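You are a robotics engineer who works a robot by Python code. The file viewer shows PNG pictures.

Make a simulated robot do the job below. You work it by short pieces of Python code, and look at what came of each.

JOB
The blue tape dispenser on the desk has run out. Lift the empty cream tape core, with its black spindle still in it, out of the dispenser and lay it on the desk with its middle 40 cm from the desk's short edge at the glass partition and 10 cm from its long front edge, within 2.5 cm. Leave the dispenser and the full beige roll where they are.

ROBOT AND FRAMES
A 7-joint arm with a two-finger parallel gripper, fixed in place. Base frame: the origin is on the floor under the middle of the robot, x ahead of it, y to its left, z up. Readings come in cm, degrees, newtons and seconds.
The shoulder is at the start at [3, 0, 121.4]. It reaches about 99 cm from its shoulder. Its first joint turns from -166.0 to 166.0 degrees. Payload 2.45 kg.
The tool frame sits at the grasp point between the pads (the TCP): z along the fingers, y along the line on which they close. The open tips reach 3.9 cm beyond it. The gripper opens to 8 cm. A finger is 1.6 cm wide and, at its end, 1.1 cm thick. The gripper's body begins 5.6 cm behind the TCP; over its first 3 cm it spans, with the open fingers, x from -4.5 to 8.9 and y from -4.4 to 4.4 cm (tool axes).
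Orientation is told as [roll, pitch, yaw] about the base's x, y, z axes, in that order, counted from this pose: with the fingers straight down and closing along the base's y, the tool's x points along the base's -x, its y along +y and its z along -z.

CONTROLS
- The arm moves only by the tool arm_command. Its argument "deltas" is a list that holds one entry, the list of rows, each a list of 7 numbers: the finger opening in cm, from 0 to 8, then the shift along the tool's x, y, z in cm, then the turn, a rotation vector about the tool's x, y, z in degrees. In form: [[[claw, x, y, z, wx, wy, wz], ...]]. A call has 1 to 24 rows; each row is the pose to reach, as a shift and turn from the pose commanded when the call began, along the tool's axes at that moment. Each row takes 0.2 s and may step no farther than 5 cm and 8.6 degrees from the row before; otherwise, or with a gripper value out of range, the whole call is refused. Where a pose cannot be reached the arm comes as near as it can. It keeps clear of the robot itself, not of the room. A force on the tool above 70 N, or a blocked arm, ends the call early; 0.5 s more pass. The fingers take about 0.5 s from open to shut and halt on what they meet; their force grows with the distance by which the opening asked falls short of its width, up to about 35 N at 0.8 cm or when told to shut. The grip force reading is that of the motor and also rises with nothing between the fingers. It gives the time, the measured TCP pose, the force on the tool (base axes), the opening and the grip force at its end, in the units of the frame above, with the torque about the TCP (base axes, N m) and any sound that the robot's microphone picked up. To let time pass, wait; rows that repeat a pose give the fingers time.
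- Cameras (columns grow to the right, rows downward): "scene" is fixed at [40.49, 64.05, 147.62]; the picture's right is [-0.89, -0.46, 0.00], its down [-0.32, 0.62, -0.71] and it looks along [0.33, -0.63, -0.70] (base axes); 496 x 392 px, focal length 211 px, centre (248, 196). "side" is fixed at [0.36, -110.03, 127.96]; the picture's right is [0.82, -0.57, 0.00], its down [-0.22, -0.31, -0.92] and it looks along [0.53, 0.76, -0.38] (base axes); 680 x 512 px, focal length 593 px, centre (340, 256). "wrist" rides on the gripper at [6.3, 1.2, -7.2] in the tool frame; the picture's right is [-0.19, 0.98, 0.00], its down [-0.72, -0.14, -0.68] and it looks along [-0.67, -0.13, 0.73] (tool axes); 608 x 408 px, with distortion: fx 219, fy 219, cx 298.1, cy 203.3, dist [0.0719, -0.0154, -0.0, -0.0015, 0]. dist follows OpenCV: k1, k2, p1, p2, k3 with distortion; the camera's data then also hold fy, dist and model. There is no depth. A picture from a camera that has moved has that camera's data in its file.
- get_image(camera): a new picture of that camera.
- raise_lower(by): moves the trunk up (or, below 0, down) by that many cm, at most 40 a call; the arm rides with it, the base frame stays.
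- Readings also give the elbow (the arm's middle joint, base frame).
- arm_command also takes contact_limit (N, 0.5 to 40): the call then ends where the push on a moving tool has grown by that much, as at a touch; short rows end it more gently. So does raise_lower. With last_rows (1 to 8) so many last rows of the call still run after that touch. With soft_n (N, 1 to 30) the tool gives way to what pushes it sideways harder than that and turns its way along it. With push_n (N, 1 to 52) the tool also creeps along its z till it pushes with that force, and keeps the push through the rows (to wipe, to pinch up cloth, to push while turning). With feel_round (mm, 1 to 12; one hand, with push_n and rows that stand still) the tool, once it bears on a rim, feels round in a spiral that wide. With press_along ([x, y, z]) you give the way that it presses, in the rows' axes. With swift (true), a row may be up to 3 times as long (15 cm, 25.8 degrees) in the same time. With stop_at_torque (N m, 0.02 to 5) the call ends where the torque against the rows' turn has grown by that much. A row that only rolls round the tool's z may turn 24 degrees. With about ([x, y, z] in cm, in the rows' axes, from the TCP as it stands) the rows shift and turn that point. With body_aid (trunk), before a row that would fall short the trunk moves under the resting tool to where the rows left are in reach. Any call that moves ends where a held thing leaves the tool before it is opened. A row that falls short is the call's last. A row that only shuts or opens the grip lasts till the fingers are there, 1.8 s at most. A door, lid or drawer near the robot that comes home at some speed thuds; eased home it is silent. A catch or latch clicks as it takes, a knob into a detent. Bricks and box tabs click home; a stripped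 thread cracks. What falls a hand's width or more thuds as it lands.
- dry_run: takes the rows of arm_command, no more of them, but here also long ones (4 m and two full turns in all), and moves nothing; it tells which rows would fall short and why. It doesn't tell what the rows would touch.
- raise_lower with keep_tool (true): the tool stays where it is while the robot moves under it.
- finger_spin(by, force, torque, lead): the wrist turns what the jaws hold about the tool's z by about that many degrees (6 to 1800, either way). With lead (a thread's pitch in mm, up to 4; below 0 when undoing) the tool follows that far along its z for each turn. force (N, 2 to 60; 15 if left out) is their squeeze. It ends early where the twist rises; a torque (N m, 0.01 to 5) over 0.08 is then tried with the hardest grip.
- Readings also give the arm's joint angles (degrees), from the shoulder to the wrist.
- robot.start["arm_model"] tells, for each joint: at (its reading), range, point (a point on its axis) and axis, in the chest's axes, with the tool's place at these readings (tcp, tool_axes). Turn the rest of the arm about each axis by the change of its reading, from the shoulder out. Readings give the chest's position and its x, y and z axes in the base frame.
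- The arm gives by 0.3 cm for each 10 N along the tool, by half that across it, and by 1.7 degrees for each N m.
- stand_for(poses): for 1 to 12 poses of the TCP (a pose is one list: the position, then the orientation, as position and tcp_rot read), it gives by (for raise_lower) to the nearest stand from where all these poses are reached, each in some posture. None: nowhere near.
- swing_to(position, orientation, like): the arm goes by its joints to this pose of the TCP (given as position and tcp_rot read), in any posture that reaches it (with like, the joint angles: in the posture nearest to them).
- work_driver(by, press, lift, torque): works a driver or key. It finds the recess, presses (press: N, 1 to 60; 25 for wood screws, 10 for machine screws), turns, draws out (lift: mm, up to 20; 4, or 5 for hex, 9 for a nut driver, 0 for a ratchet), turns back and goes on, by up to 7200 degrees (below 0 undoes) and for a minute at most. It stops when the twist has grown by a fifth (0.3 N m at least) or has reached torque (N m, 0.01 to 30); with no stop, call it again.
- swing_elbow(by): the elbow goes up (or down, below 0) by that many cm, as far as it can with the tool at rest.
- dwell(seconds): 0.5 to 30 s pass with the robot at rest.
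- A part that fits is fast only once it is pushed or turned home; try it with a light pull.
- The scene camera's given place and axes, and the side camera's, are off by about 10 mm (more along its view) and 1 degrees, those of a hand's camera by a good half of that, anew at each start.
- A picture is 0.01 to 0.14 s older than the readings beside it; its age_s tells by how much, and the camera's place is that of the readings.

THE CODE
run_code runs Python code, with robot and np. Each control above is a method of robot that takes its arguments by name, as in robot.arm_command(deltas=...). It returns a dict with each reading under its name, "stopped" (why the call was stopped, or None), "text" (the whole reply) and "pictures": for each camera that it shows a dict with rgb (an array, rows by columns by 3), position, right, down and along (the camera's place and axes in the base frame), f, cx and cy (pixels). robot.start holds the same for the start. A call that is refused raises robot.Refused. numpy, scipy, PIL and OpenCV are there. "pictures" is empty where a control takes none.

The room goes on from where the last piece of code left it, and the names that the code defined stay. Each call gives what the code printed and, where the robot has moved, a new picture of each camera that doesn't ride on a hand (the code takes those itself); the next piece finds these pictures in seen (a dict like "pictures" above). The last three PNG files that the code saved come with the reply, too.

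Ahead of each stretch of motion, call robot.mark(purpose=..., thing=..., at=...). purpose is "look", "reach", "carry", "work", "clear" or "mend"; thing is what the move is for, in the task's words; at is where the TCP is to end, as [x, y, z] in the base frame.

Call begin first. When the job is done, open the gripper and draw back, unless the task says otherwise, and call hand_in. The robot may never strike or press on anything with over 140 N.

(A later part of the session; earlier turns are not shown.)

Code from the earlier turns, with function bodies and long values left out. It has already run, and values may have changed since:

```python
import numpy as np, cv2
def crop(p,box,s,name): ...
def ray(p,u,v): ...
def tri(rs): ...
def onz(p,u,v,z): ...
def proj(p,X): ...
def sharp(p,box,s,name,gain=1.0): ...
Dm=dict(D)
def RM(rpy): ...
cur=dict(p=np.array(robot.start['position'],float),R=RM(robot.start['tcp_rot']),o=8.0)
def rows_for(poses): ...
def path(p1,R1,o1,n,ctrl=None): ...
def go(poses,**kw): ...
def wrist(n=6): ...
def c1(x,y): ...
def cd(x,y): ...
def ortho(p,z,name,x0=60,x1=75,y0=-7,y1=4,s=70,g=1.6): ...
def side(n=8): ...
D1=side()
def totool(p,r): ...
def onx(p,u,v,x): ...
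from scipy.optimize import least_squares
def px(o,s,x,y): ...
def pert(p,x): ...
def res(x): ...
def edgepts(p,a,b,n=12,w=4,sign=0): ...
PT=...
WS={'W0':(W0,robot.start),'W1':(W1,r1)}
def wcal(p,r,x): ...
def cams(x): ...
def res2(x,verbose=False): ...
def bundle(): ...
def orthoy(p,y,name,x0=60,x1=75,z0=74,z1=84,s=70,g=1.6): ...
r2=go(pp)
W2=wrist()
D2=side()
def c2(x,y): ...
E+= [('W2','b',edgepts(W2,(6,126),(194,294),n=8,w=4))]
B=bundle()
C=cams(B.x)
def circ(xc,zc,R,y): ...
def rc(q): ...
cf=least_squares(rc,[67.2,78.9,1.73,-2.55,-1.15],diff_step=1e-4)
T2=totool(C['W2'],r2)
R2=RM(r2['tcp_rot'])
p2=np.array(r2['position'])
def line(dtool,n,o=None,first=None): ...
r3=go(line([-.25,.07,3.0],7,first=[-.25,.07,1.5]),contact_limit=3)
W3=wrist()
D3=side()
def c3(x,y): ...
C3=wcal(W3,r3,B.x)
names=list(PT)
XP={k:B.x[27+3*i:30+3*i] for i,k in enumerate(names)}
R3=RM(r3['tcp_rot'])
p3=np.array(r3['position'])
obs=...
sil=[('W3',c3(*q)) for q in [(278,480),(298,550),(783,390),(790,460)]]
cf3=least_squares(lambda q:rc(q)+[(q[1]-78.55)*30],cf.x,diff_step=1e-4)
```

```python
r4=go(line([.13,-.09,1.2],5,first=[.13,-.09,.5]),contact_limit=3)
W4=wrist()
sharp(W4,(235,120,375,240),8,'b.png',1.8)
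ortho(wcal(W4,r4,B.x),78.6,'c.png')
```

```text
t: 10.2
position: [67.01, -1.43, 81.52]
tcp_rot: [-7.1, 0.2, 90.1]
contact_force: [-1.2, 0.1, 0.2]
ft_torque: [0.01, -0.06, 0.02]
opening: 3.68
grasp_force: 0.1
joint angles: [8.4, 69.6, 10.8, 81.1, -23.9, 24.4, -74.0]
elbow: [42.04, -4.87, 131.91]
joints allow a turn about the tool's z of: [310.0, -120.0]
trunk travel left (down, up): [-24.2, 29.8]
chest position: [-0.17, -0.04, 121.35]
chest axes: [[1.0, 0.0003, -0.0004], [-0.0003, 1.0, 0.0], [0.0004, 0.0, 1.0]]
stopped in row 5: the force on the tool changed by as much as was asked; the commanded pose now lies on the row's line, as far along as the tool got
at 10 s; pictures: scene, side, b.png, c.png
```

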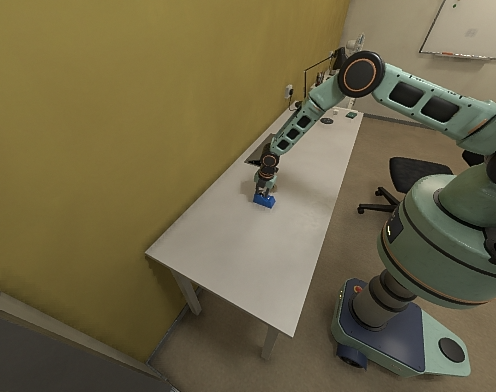

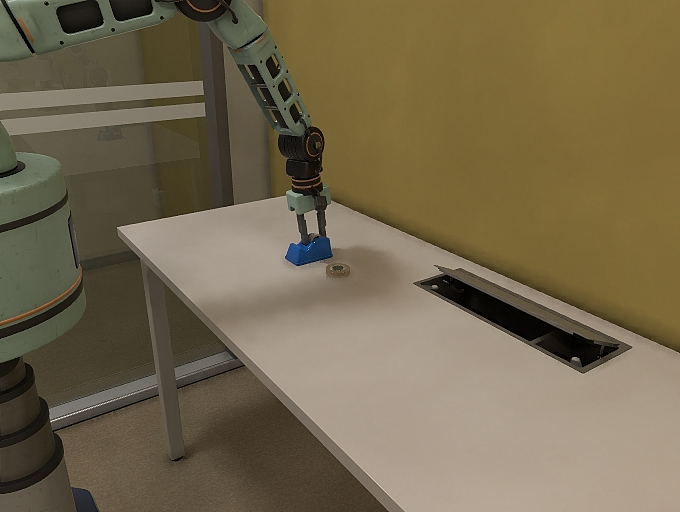

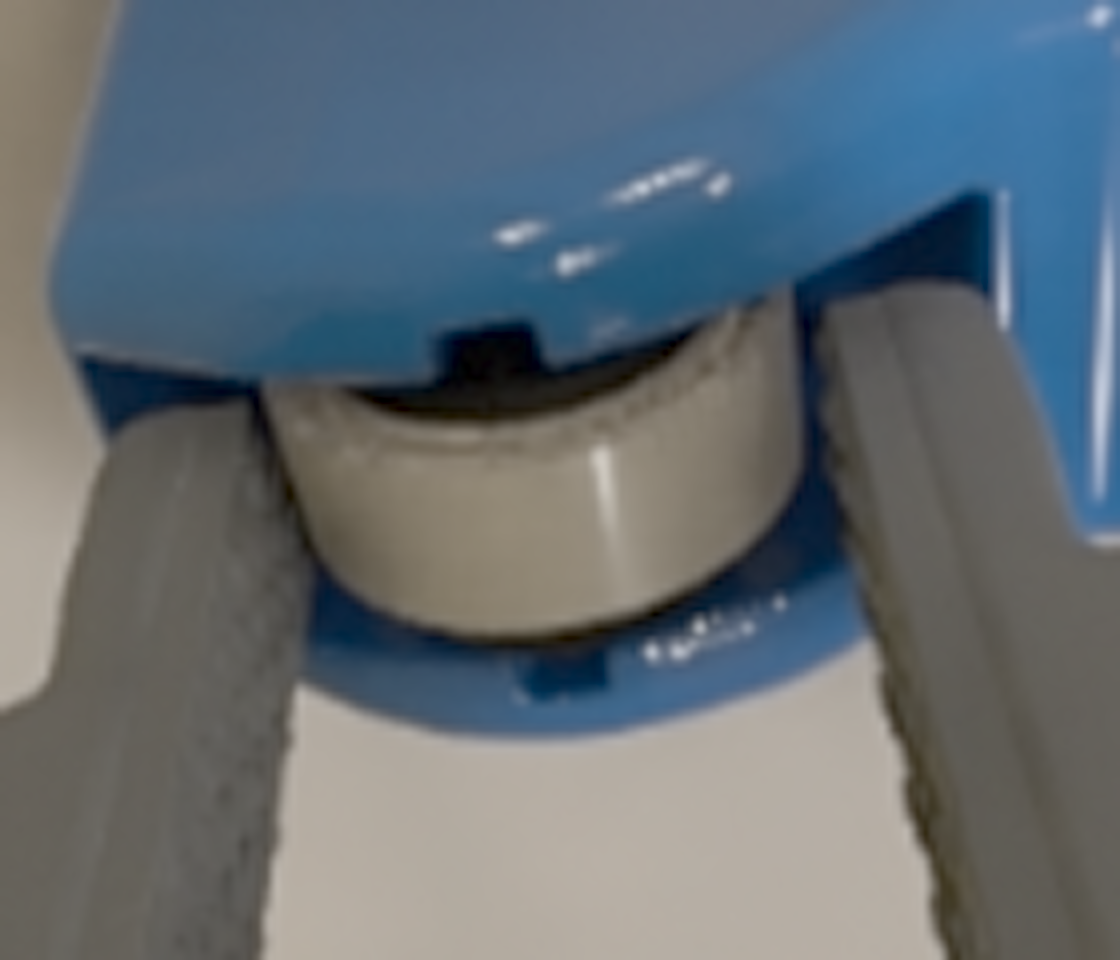

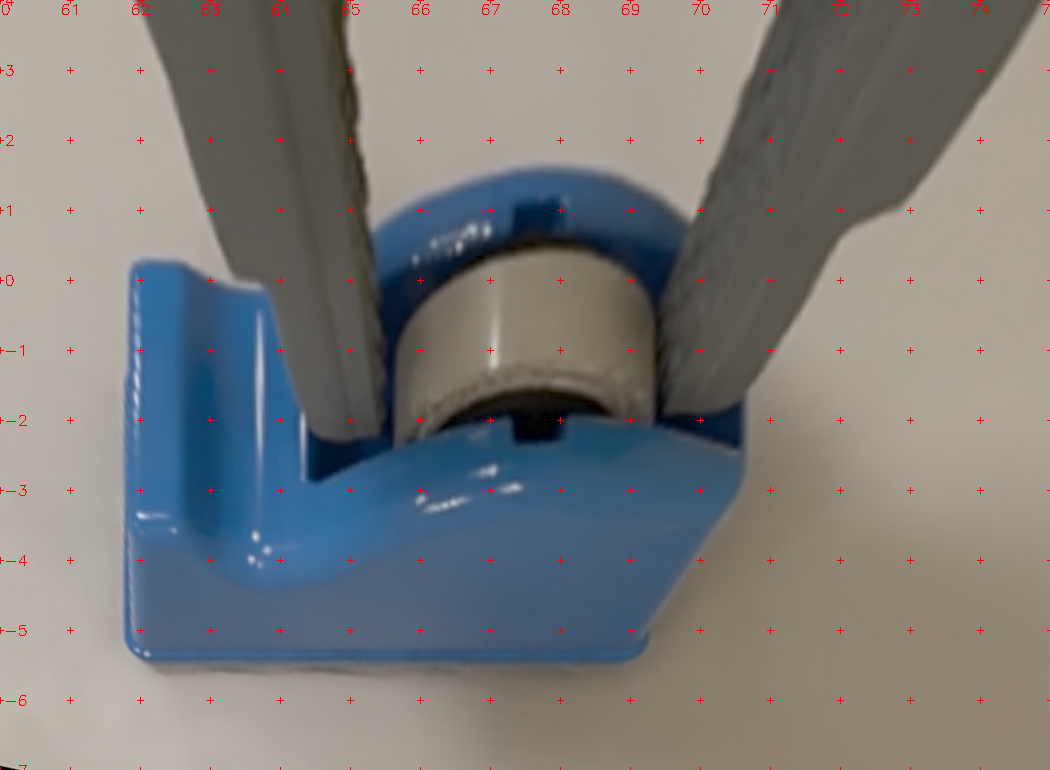

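```python
D4=side();sharp(D4,(280,215,340,270),16,'a.png',1.6)
def shift(a,b,box):
    A=np.asarray(a['rgb'],np.float32)[box[1]:box[3],box[0]:box[2],0];Bb=np.asarray(b['rgb'],np.float32)[box[1]:box[3],box[0]:box[2],0]
    M=np.eye(2,3,dtype=np.float32);cv2.findTransformECC(A,Bb,M,cv2.MOTION_TRANSLATION,(3,200,1e-6),None,1);return M[:,2].round(2)
for a in (D1,D2,D3,D4): print(shift(Dm,a,(282,248,336,268)))
def c4(x,y): return px((235,120),8,x,y)
C4=wcal(W4,r4,B.x);C['W4']=C4
R4=RM(r4['tcp_rot']);p4=np.array(r4['position'])
Q={'W2':(c2,r2,[(912,258),(182,403),(510,360),(574,686)]),'W3':(c3,r3,[(966,218),(83,385),(476,350),(557,716)]),'W4':(c4,r4,[(990,187),(76,356),(483,324),(565,693)])}
for cn,(f,rr,qs) in Q.items():
    ks=['wf-','wb-','s-','s+']
    o=least_squares(lambda d:np.concatenate([proj(C[cn],XP[k]+d)[0]-f(*q) for k,q in zip(ks,qs)]),[0,0,0])
    Rr=RM(rr['tcp_rot'])
    print(cn,o.x.round(2),o.fun.round(1),[(Rr.T@(XP[k]+o.x-rr['position'])).round(2) for k in ks[:2]])
obs=[('W4',1,c4(*q)) for q in [(345,596),(420,628),(510,638),(610,624),(700,582),(770,518)]]+[('W4',0,c4(*q)) for q in [(370,452),(480,461),(600,442),(700,385)]]
sil=[('W4',c4(*q)) for q in [(276,445),(298,520),(797,350),(804,440)]]
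cf4=least_squares(lambda q:rc(q)+[(q[2]-1.8)*100],cf.x,diff_step=1e-4);print(cf4.x.round(2),np.round(cf4.fun,1))
for y in cf4.x[3:]: print('core',(R4.T@(np.array([cf4.x[0],y,cf4.x[1]])-p4)).round(2))
```

```text
[ 0.09 -0.03]
[ 0.09 -0.04]
[ 0.09 -0.04]
[ 0.56 -0.17]
W2 [-0.   -0.05  0.09] [ 0.   0.4 -0.1 -0.2 -0.2 -0.1  0.3 -0. ] [array([0.84, 3.07, 6.53]), array([ 0.84, -2.98,  6.52])]
W3 [-0.26  0.01  0.08] [ 0.1  0.4 -0.  -0.3 -0.3 -0.1  0.4 -0.1] [array([1.22, 2.98, 3.63]), array([ 1.22, -3.07,  3.6 ])]
W4 [0.04 0.03 0.14] [ 0.   0.2  0.  -0.4 -0.4  0.1  0.5  0. ] [array([1.22, 3.03, 2.98]), array([ 1.21, -3.02,  2.96])]
[67.45 78.53  1.8  -2.46 -1.06] [ 0.2  0.1  0.1  0.4  0.1  0.6  0.7  0.   0.8  0.2 -0.1  0.3  0.2  0.1
  0. ]
core [ 1.02 -0.06  3.03]
core [-0.38 -0.07  3.02]
at 10 s; pictures: a.png
```

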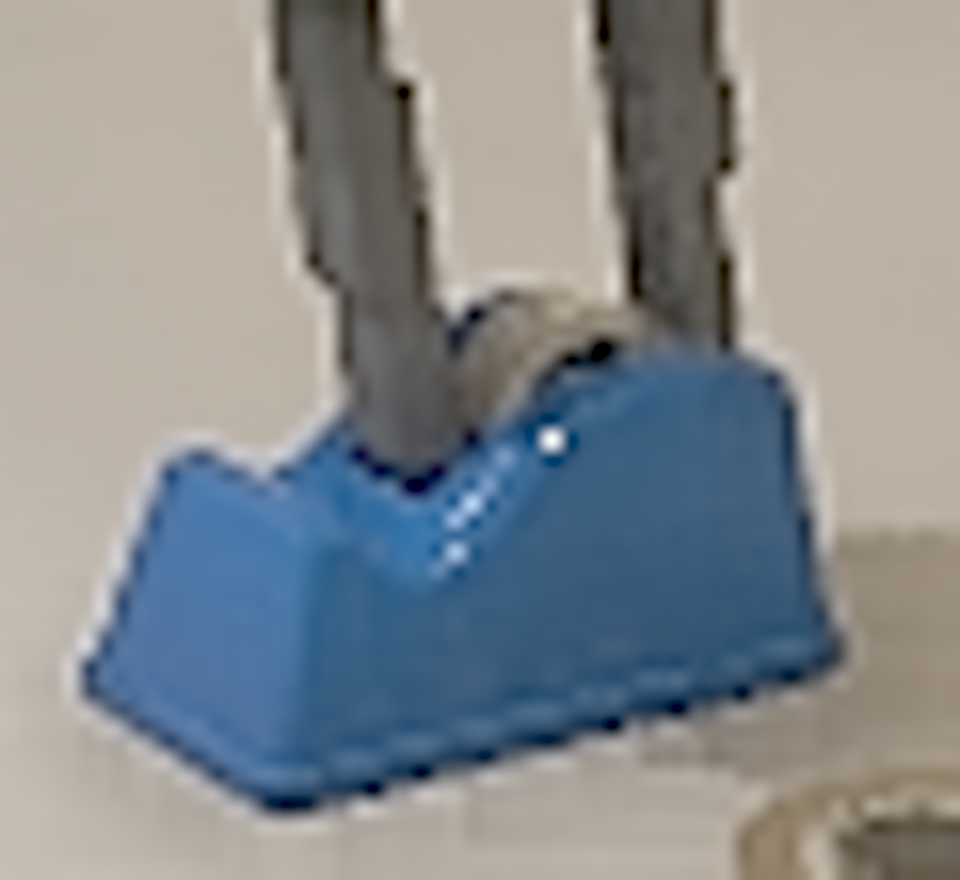

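```python
pg=cur['p']+cur['R']@np.array([.1,.03,0])
r5=go([(pg,cur['R'],3.25)]*3)
W5=wrist()
sharp(W5,(235,120,375,240),8,'b.png',1.8)
```

```text
t: 11.0
position: [66.98, -1.45, 81.4]
tcp_rot: [-7.0, 0.2, 90.1]
contact_force: [-1.1, -1.1, 0.8]
mean force: [-0.22, 0.17, 0.56]
ft_torque: [0.0, 0.03, -0.02]
opening: 3.39
grasp_force: 3.3
joint angles: [8.5, 69.6, 10.8, 81.1, -23.9, 24.4, -74.0]
elbow: [42.18, -5.11, 132.01]
joints allow a turn about the tool's z of: [310.0, -120.0]
trunk travel left (down, up): [-24.2, 29.8]
chest position: [0.15, 0.02, 121.3]
chest axes: [[1.0, 0.0006, -0.0008], [-0.0006, 1.0, 0.0], [0.0008, 0.0, 1.0]]
at 11 s; pictures: scene, side, b.png
```

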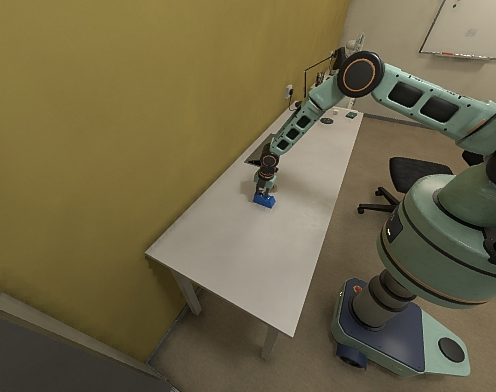

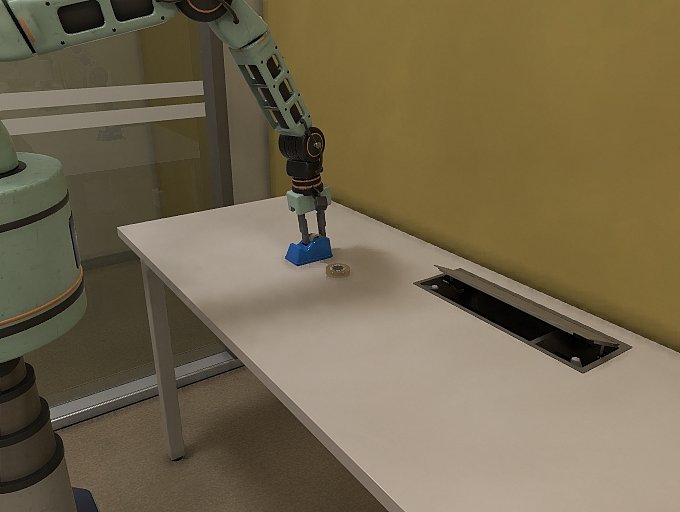

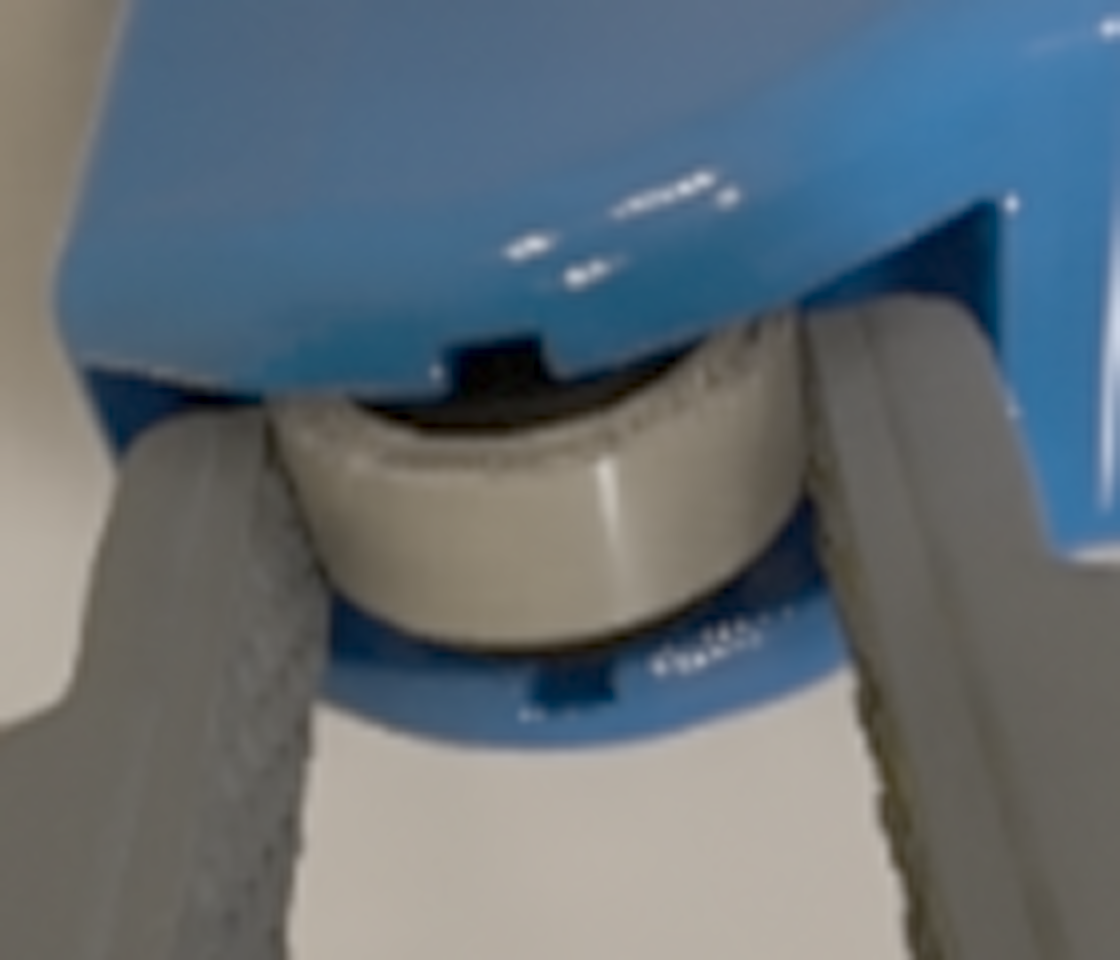

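```python
robot.mark(purpose='carry',thing='empty cream tape core with its black spindle',at=[45.05,5.0,79.8])
r6=go(path(cur['p']+[0,0,4.2],cur['R'],3.25,8),contact_limit=4)
W6=wrist();D6=side()
sharp(W6,(235,120,375,240),8,'b.png',1.8)
sharp(D6,(280,205,340,270),16,'a.png',1.6)
print(shift(Dm,D6,(282,248,336,268)))
```

```text
t: 13.4
position: [66.88, -1.78, 85.64]
tcp_rot: [-7.0, 0.2, 90.1]
contact_force: [-0.6, 0.1, -1.0]
ft_torque: [-0.02, -0.02, -0.01]
opening: 3.39
grasp_force: 3.7
joint angles: [9.5, 64.8, 11.9, 84.0, -23.6, 26.5, -74.5]
elbow: [40.82, -5.58, 135.24]
joints allow a turn about the tool's z of: [310.0, -120.0]
trunk travel left (down, up): [-24.2, 29.8]
chest position: [0.06, -0.02, 121.36]
chest axes: [[1.0, -0.0004, -0.0004], [0.0004, 1.0, 0.0], [0.0004, 0.0, 1.0]]
[0.48 0.11]
at 13 s; pictures: scene, side, b.png, a.png
```

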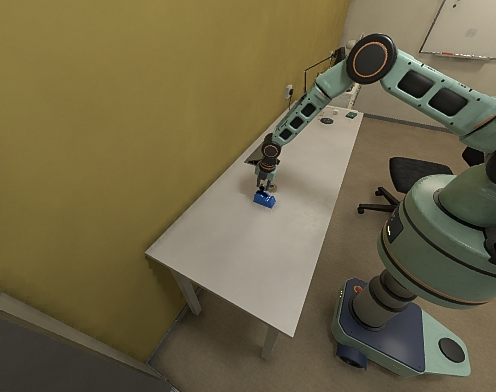

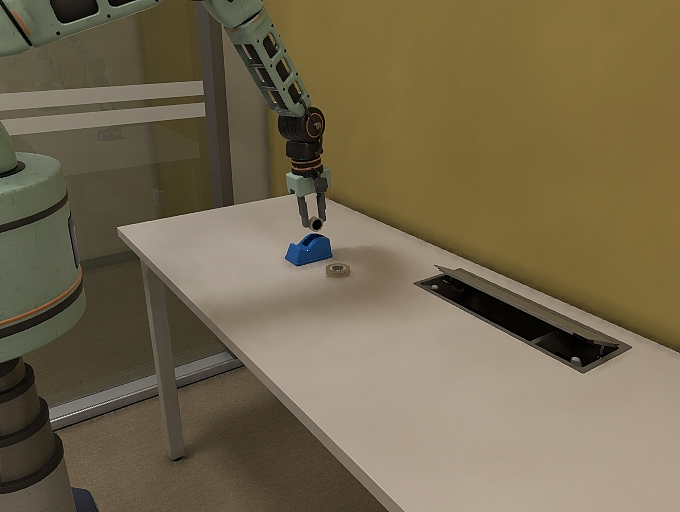

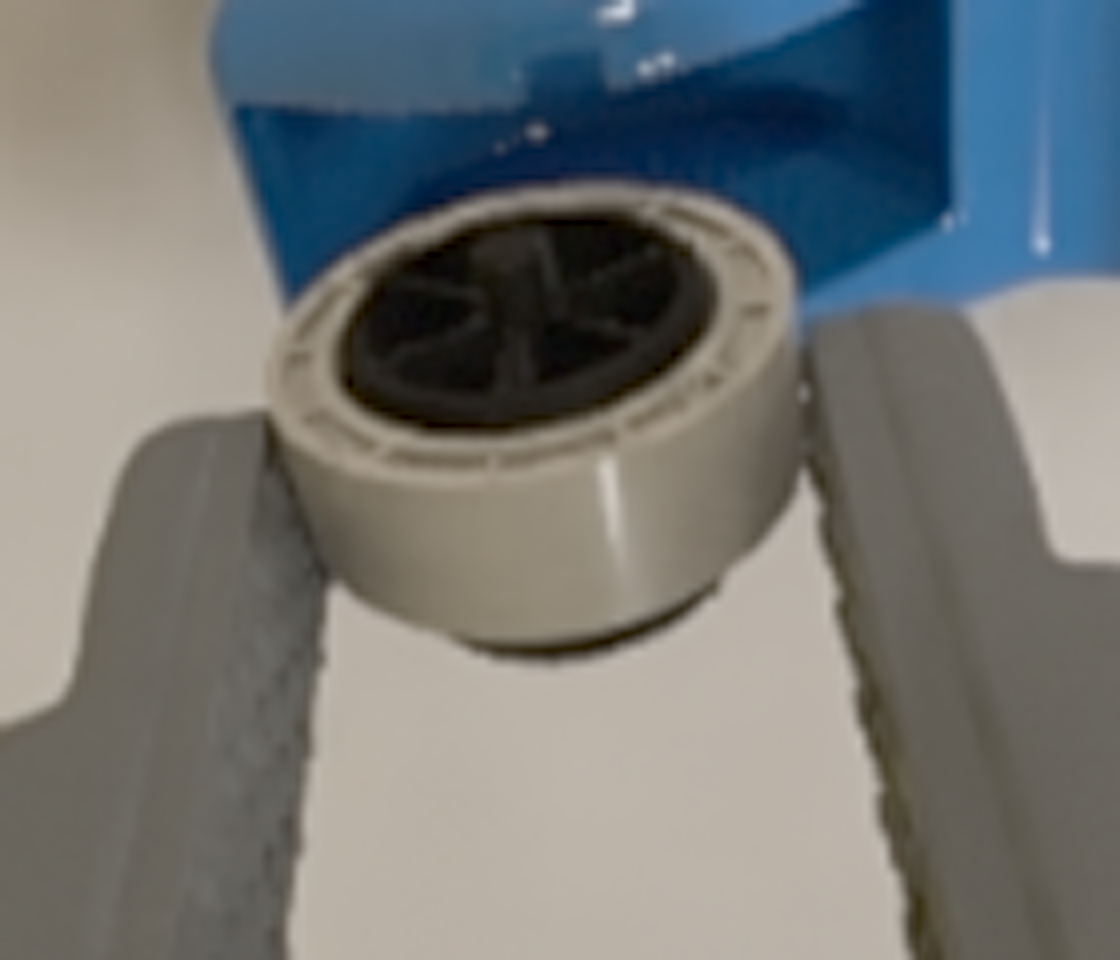

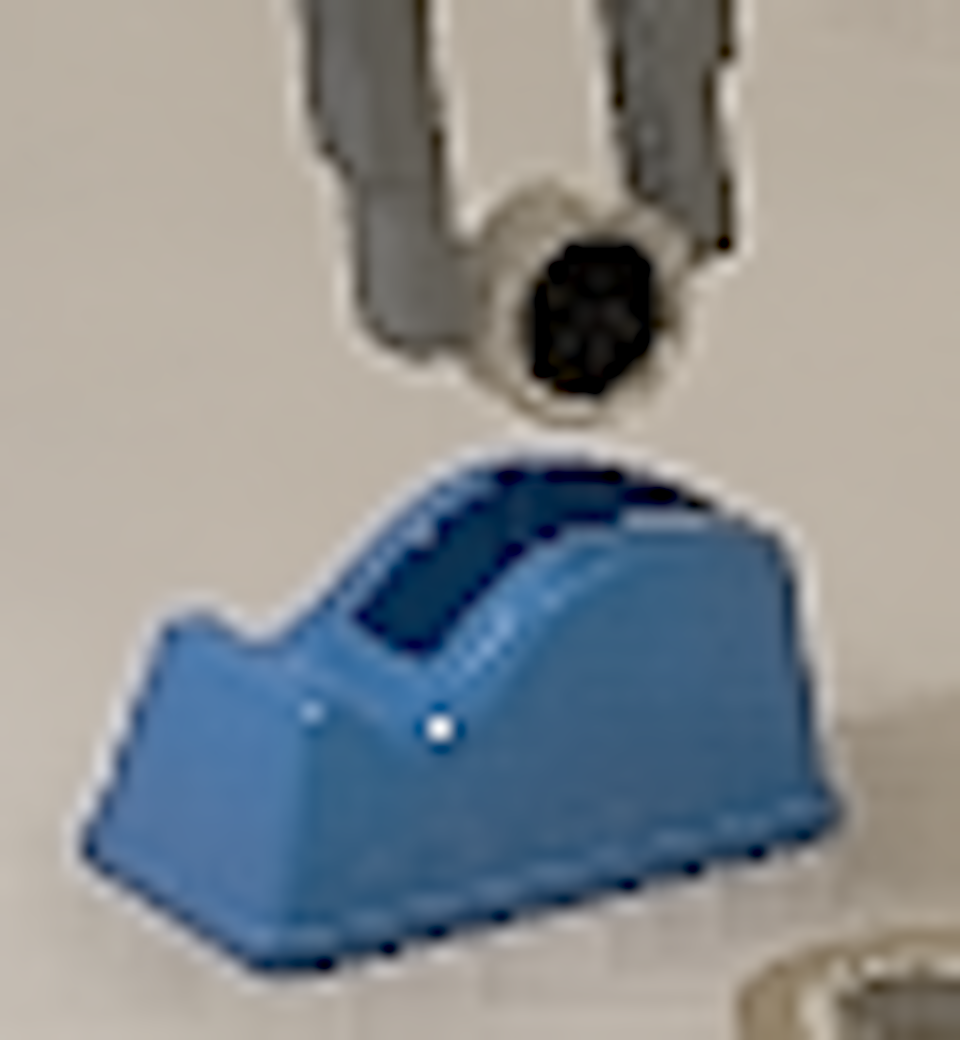

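```python
RP=RM([0,0,0])
tgt=np.array([45.03,4.97])
pe=np.array([tgt[0]+.15,tgt[1],80.8])
pp=path(pe,RP,3.25,18,ctrl=[cur['p']+[-3,1,3.5],pe+[0,0,7]])
dr=robot.dry_run(deltas=[rows_for(pp)])['text'];print(dr);assert 'every row' in dr
r7=go(pp)
W7=wrist();D7=side()
sharp(W7,(235,120,375,240),8,'b.png',1.8)
u,v=proj(C['side'],[45,5,78])[0].astype(int);print(u,v)
sharp(D7,(u-30,v-30,u+30,v+25),16,'a.png',1.6)
```

```text
every row is in reach
t: 17.4
position: [45.17, 4.77, 80.85]
tcp_rot: [0.2, 0.2, 0.1]
contact_force: [0.2, -0.2, -1.1]
ft_torque: [0.02, 0.04, 0.01]
opening: 3.39
grasp_force: 3.8
joint angles: [-7.0, 59.6, -0.6, 118.2, 16.5, 2.5, -9.9]
elbow: [39.78, 4.32, 138.53]
joints allow a turn about the tool's z of: [240.0, -250.0]
trunk travel left (down, up): [-24.2, 29.8]
chest position: [0.09, -0.02, 121.36]
chest axes: [[1.0, -0.0002, -0.0004], [0.0002, 1.0, 0.0], [0.0004, 0.0, 1.0]]
212 255
at 17 s; pictures: scene, side, b.png, a.png
```

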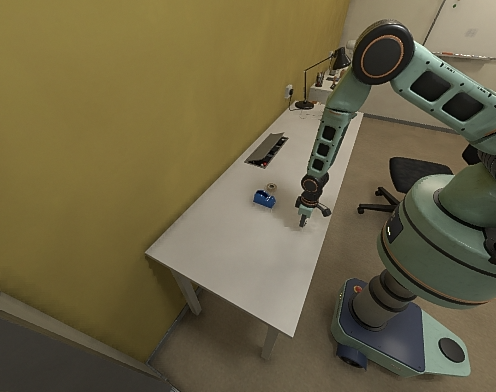

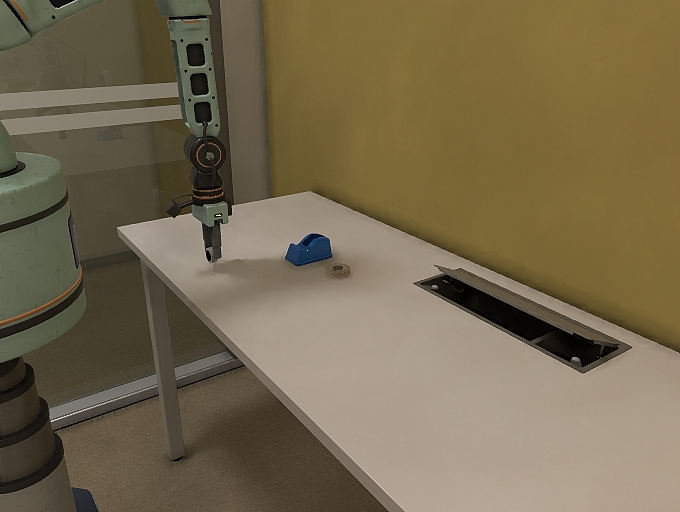

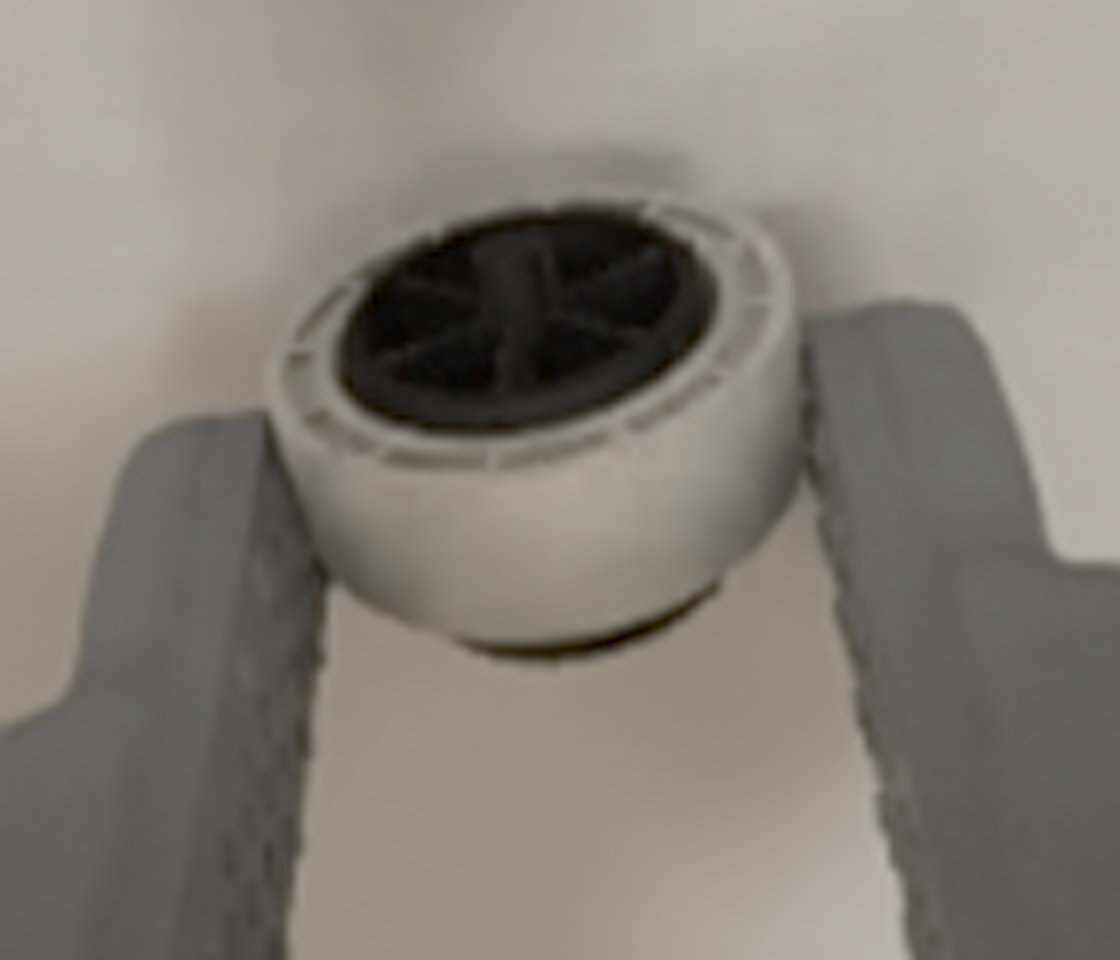

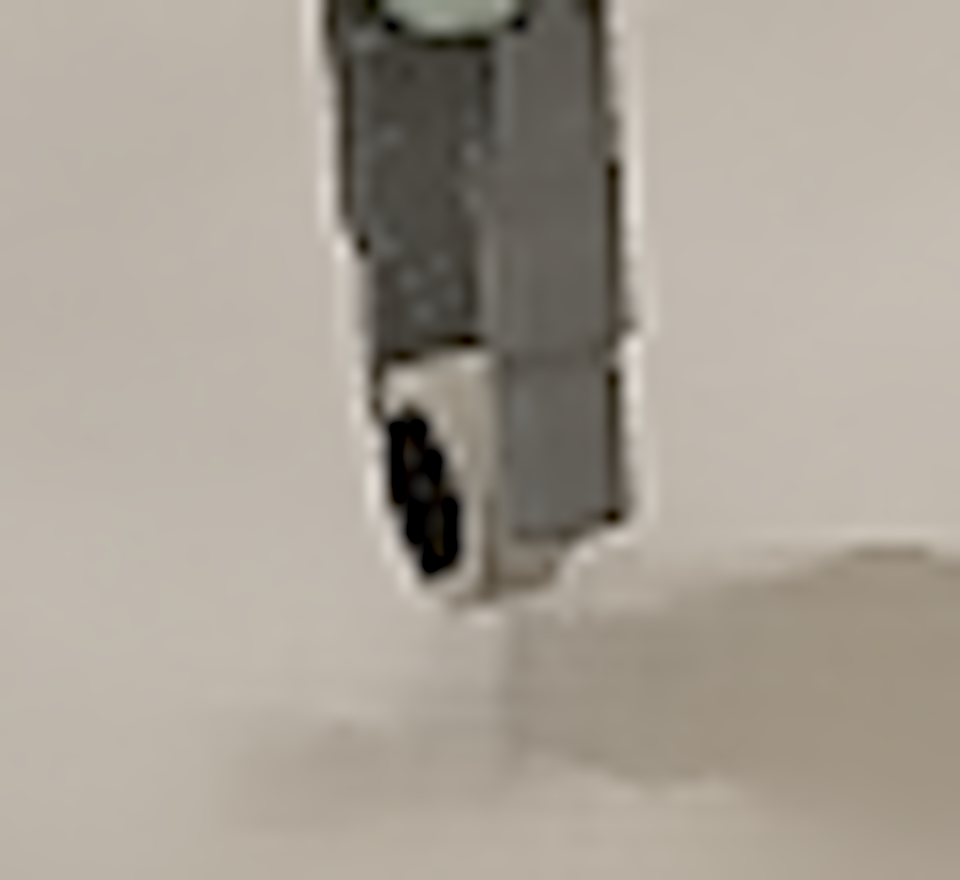

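```python
zs=[.25,.5,.7,.85,.97,1.09,1.21,1.33,1.45,1.57]
r8=go([(cur['p']-[0,0,z],cur['R'],3.25) for z in zs],contact_limit=2)
W8=wrist();D8=side()
sharp(W8,(235,120,375,240),8,'b.png',1.8)
sharp(D8,(u-30,v-30,u+30,v+25),16,'a.png',1.6)
```

```text
t: 19.8
position: [45.18, 4.83, 79.25]
tcp_rot: [0.3, 0.2, 0.1]
contact_force: [0.2, -0.3, -0.9]
ft_torque: [-0.01, -0.02, 0.0]
opening: 3.39
grasp_force: 3.4
joint angles: [-6.6, 61.8, -0.3, 116.9, 16.4, 1.5, -10.0]
elbow: [40.34, 4.28, 137.01]
joints allow a turn about the tool's z of: [240.0, -340.0]
trunk travel left (down, up): [-24.2, 29.8]
chest position: [0.09, -0.01, 121.36]
chest axes: [[1.0, -0.0002, -0.0004], [0.0002, 1.0, 0.0], [0.0004, 0.0, 1.0]]
at 20 s; pictures: scene, side, b.png, a.png
```

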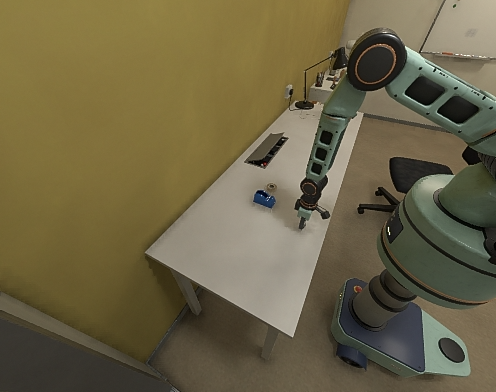

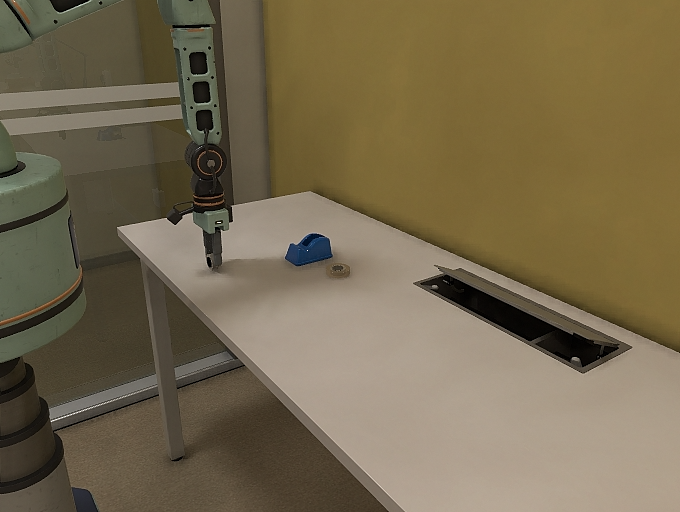

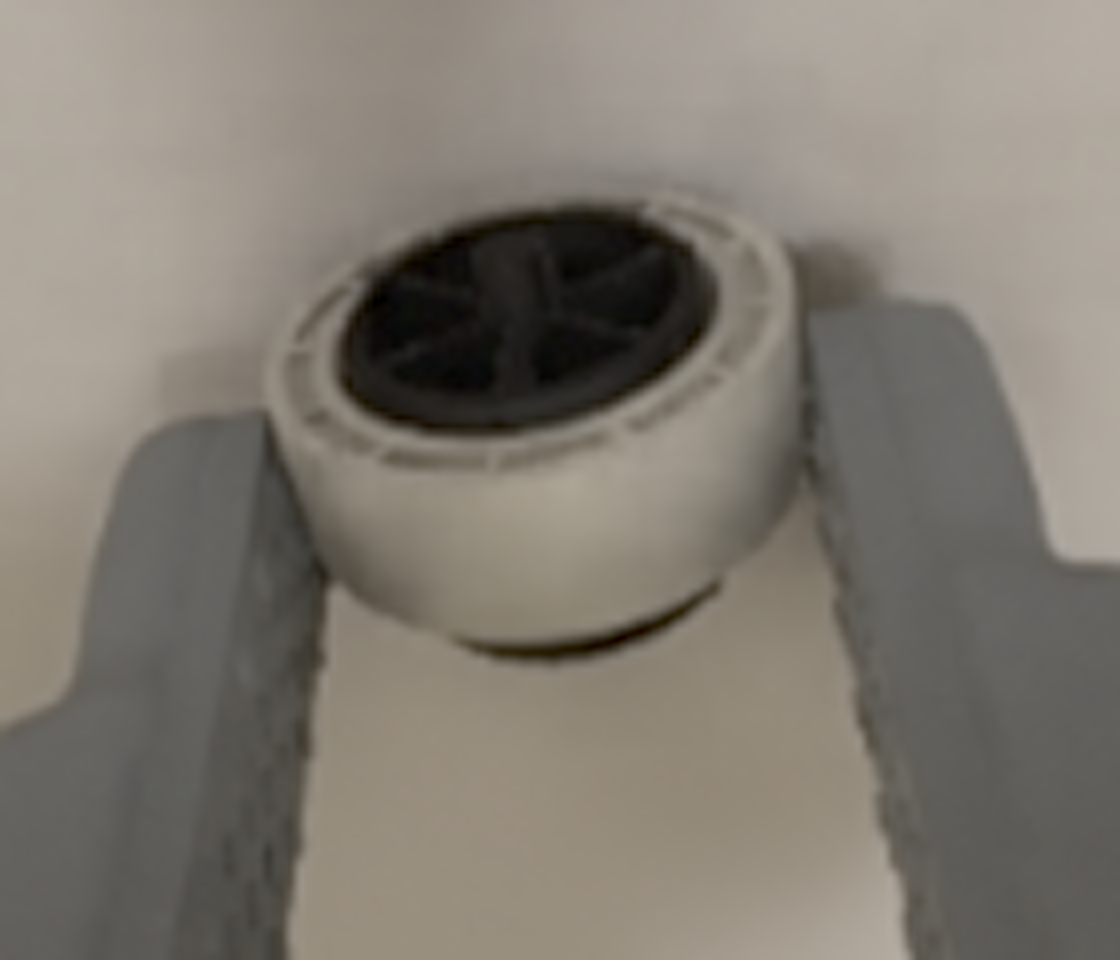

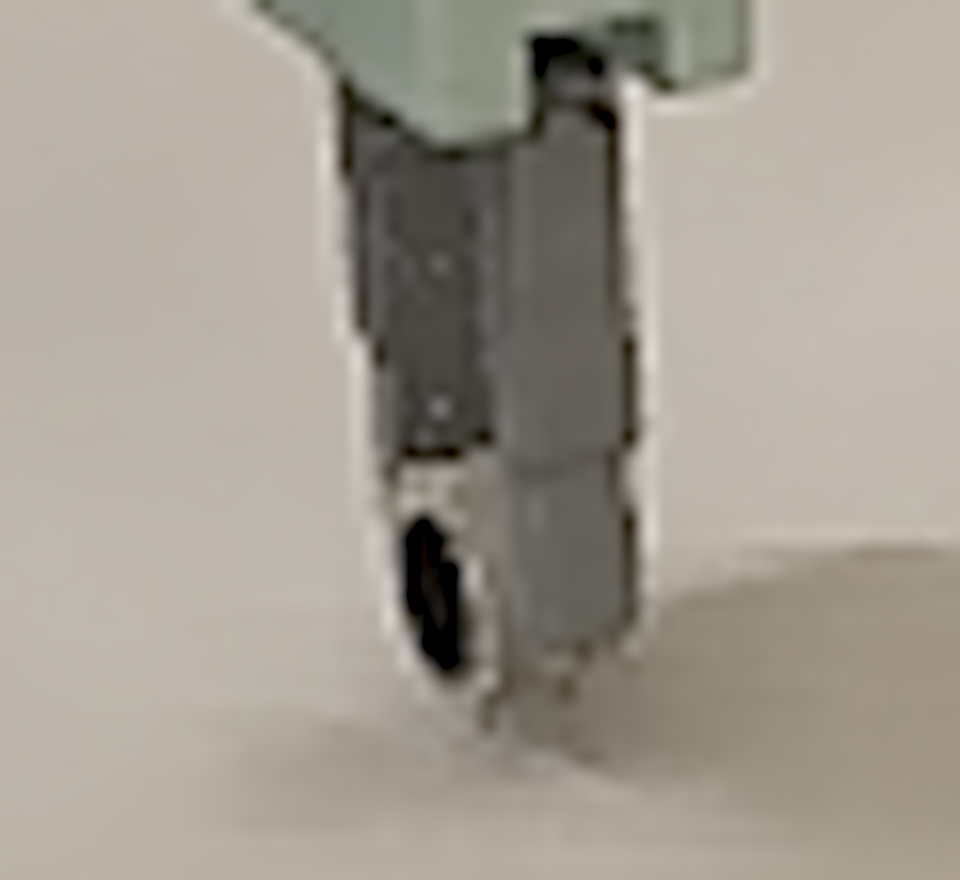

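```python
zs=np.arange(1,9)*.1
r9=go([(cur['p']-[0,0,z],cur['R'],3.25) for z in zs],contact_limit=2)
W9=wrist();D9=side()
sharp(W9,(235,120,375,240),8,'b.png',1.8)
sharp(D9,(u-30,v-30,u+30,v+25),16,'a.png',1.6)
```

```text
t: 21.1
position: [45.15, 4.89, 79.17]
tcp_rot: [0.3, 0.2, 0.1]
contact_force: [0.2, -0.3, 1.7]
ft_torque: [-0.01, 0.03, 0.02]
opening: 3.39
grasp_force: 4.0
joint angles: [-6.7, 62.1, -0.2, 116.8, 16.4, 1.4, -9.9]
elbow: [40.31, 4.52, 136.82]
joints allow a turn about the tool's z of: [240.0, -340.0]
trunk travel left (down, up): [-24.2, 29.8]
chest position: [0.08, -0.02, 121.36]
chest axes: [[1.0, -0.0002, -0.0002], [0.0002, 1.0, 0.0], [0.0002, 0.0, 1.0]]
stopped in row 4: the force on the tool changed by as much as was asked; the commanded pose now lies on the row's line, as far along as the tool got
at 21 s; pictures: scene, side, b.png, a.png
```

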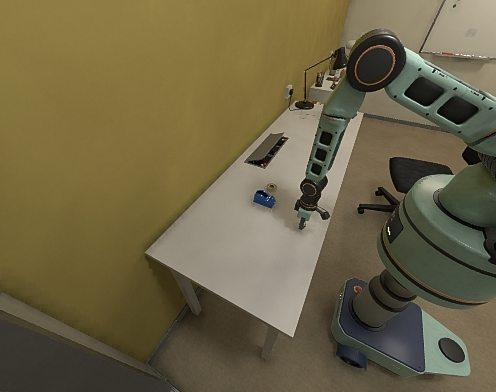

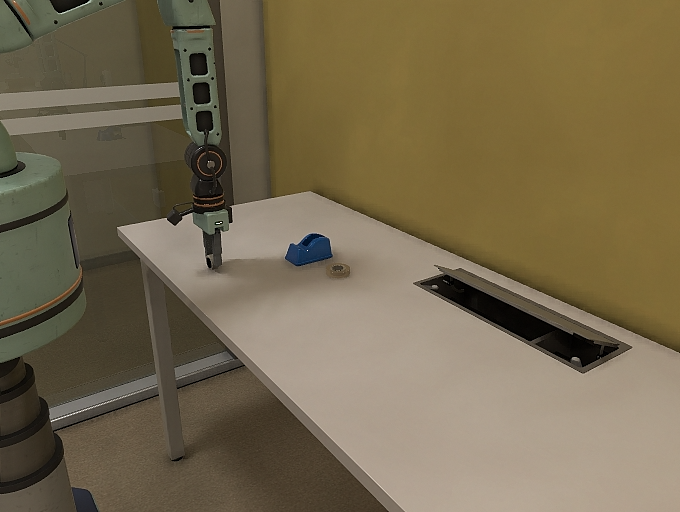

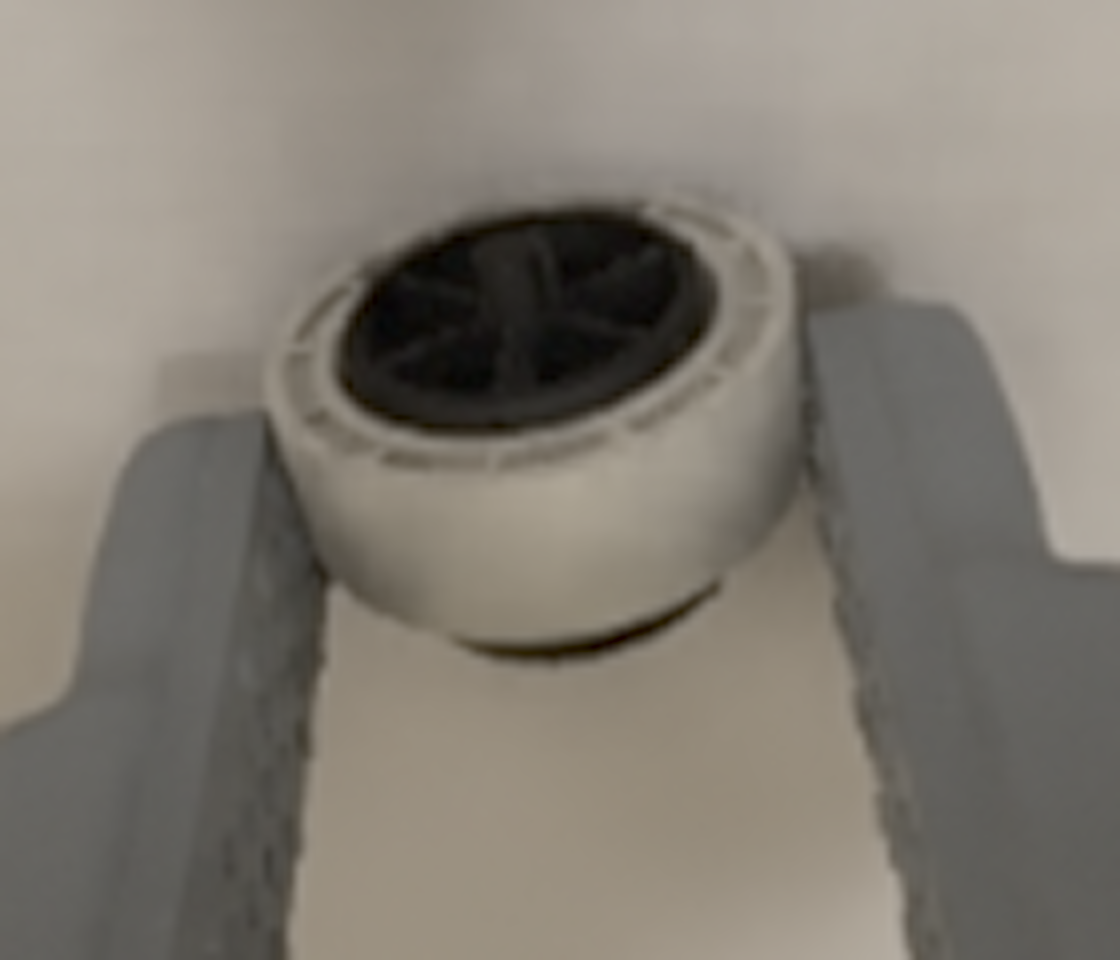

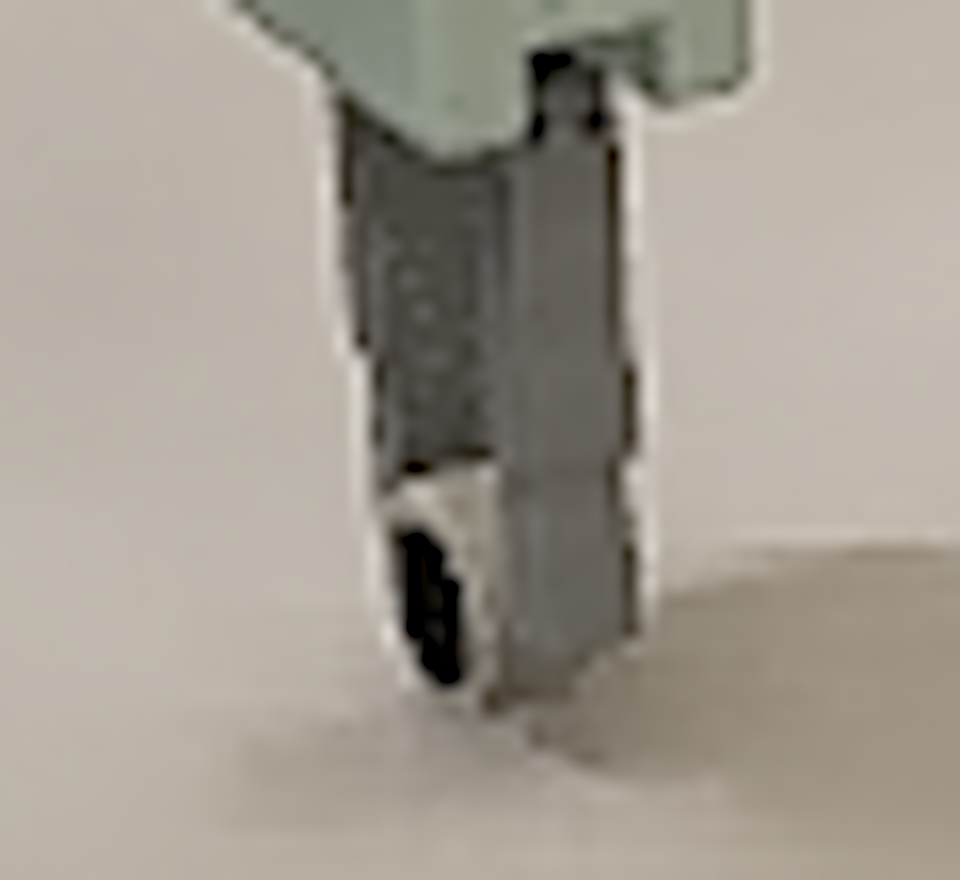

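```python
robot.mark(purpose='clear',thing='empty cream tape core',at=[45.15,4.9,93])
r10=go([(cur['p'],cur['R'],o) for o in (3.6,3.95,4.3,4.7)])
W10=wrist()
sharp(W10,(235,120,375,240),8,'b.png',1.8)
```

```text
t: 22.4
position: [45.1, 4.85, 79.18]
tcp_rot: [0.3, 0.3, 0.1]
contact_force: [-0.3, 0.2, -0.2]
mean force: [0.12, -0.08, 0.89]
ft_torque: [0.0, 0.01, -0.03]
opening: 4.68
grasp_force: 0.0
joint angles: [-6.7, 62.0, -0.2, 116.8, 16.4, 1.4, -9.9]
elbow: [40.6, 4.25, 137.08]
joints allow a turn about the tool's z of: [240.0, -340.0]
trunk travel left (down, up): [-24.2, 29.8]
chest position: [0.09, -0.01, 121.36]
chest axes: [[1.0, -0.0002, -0.0003], [0.0002, 1.0, 0.0], [0.0003, 0.0, 1.0]]
at 22 s; pictures: scene, side, b.png
```

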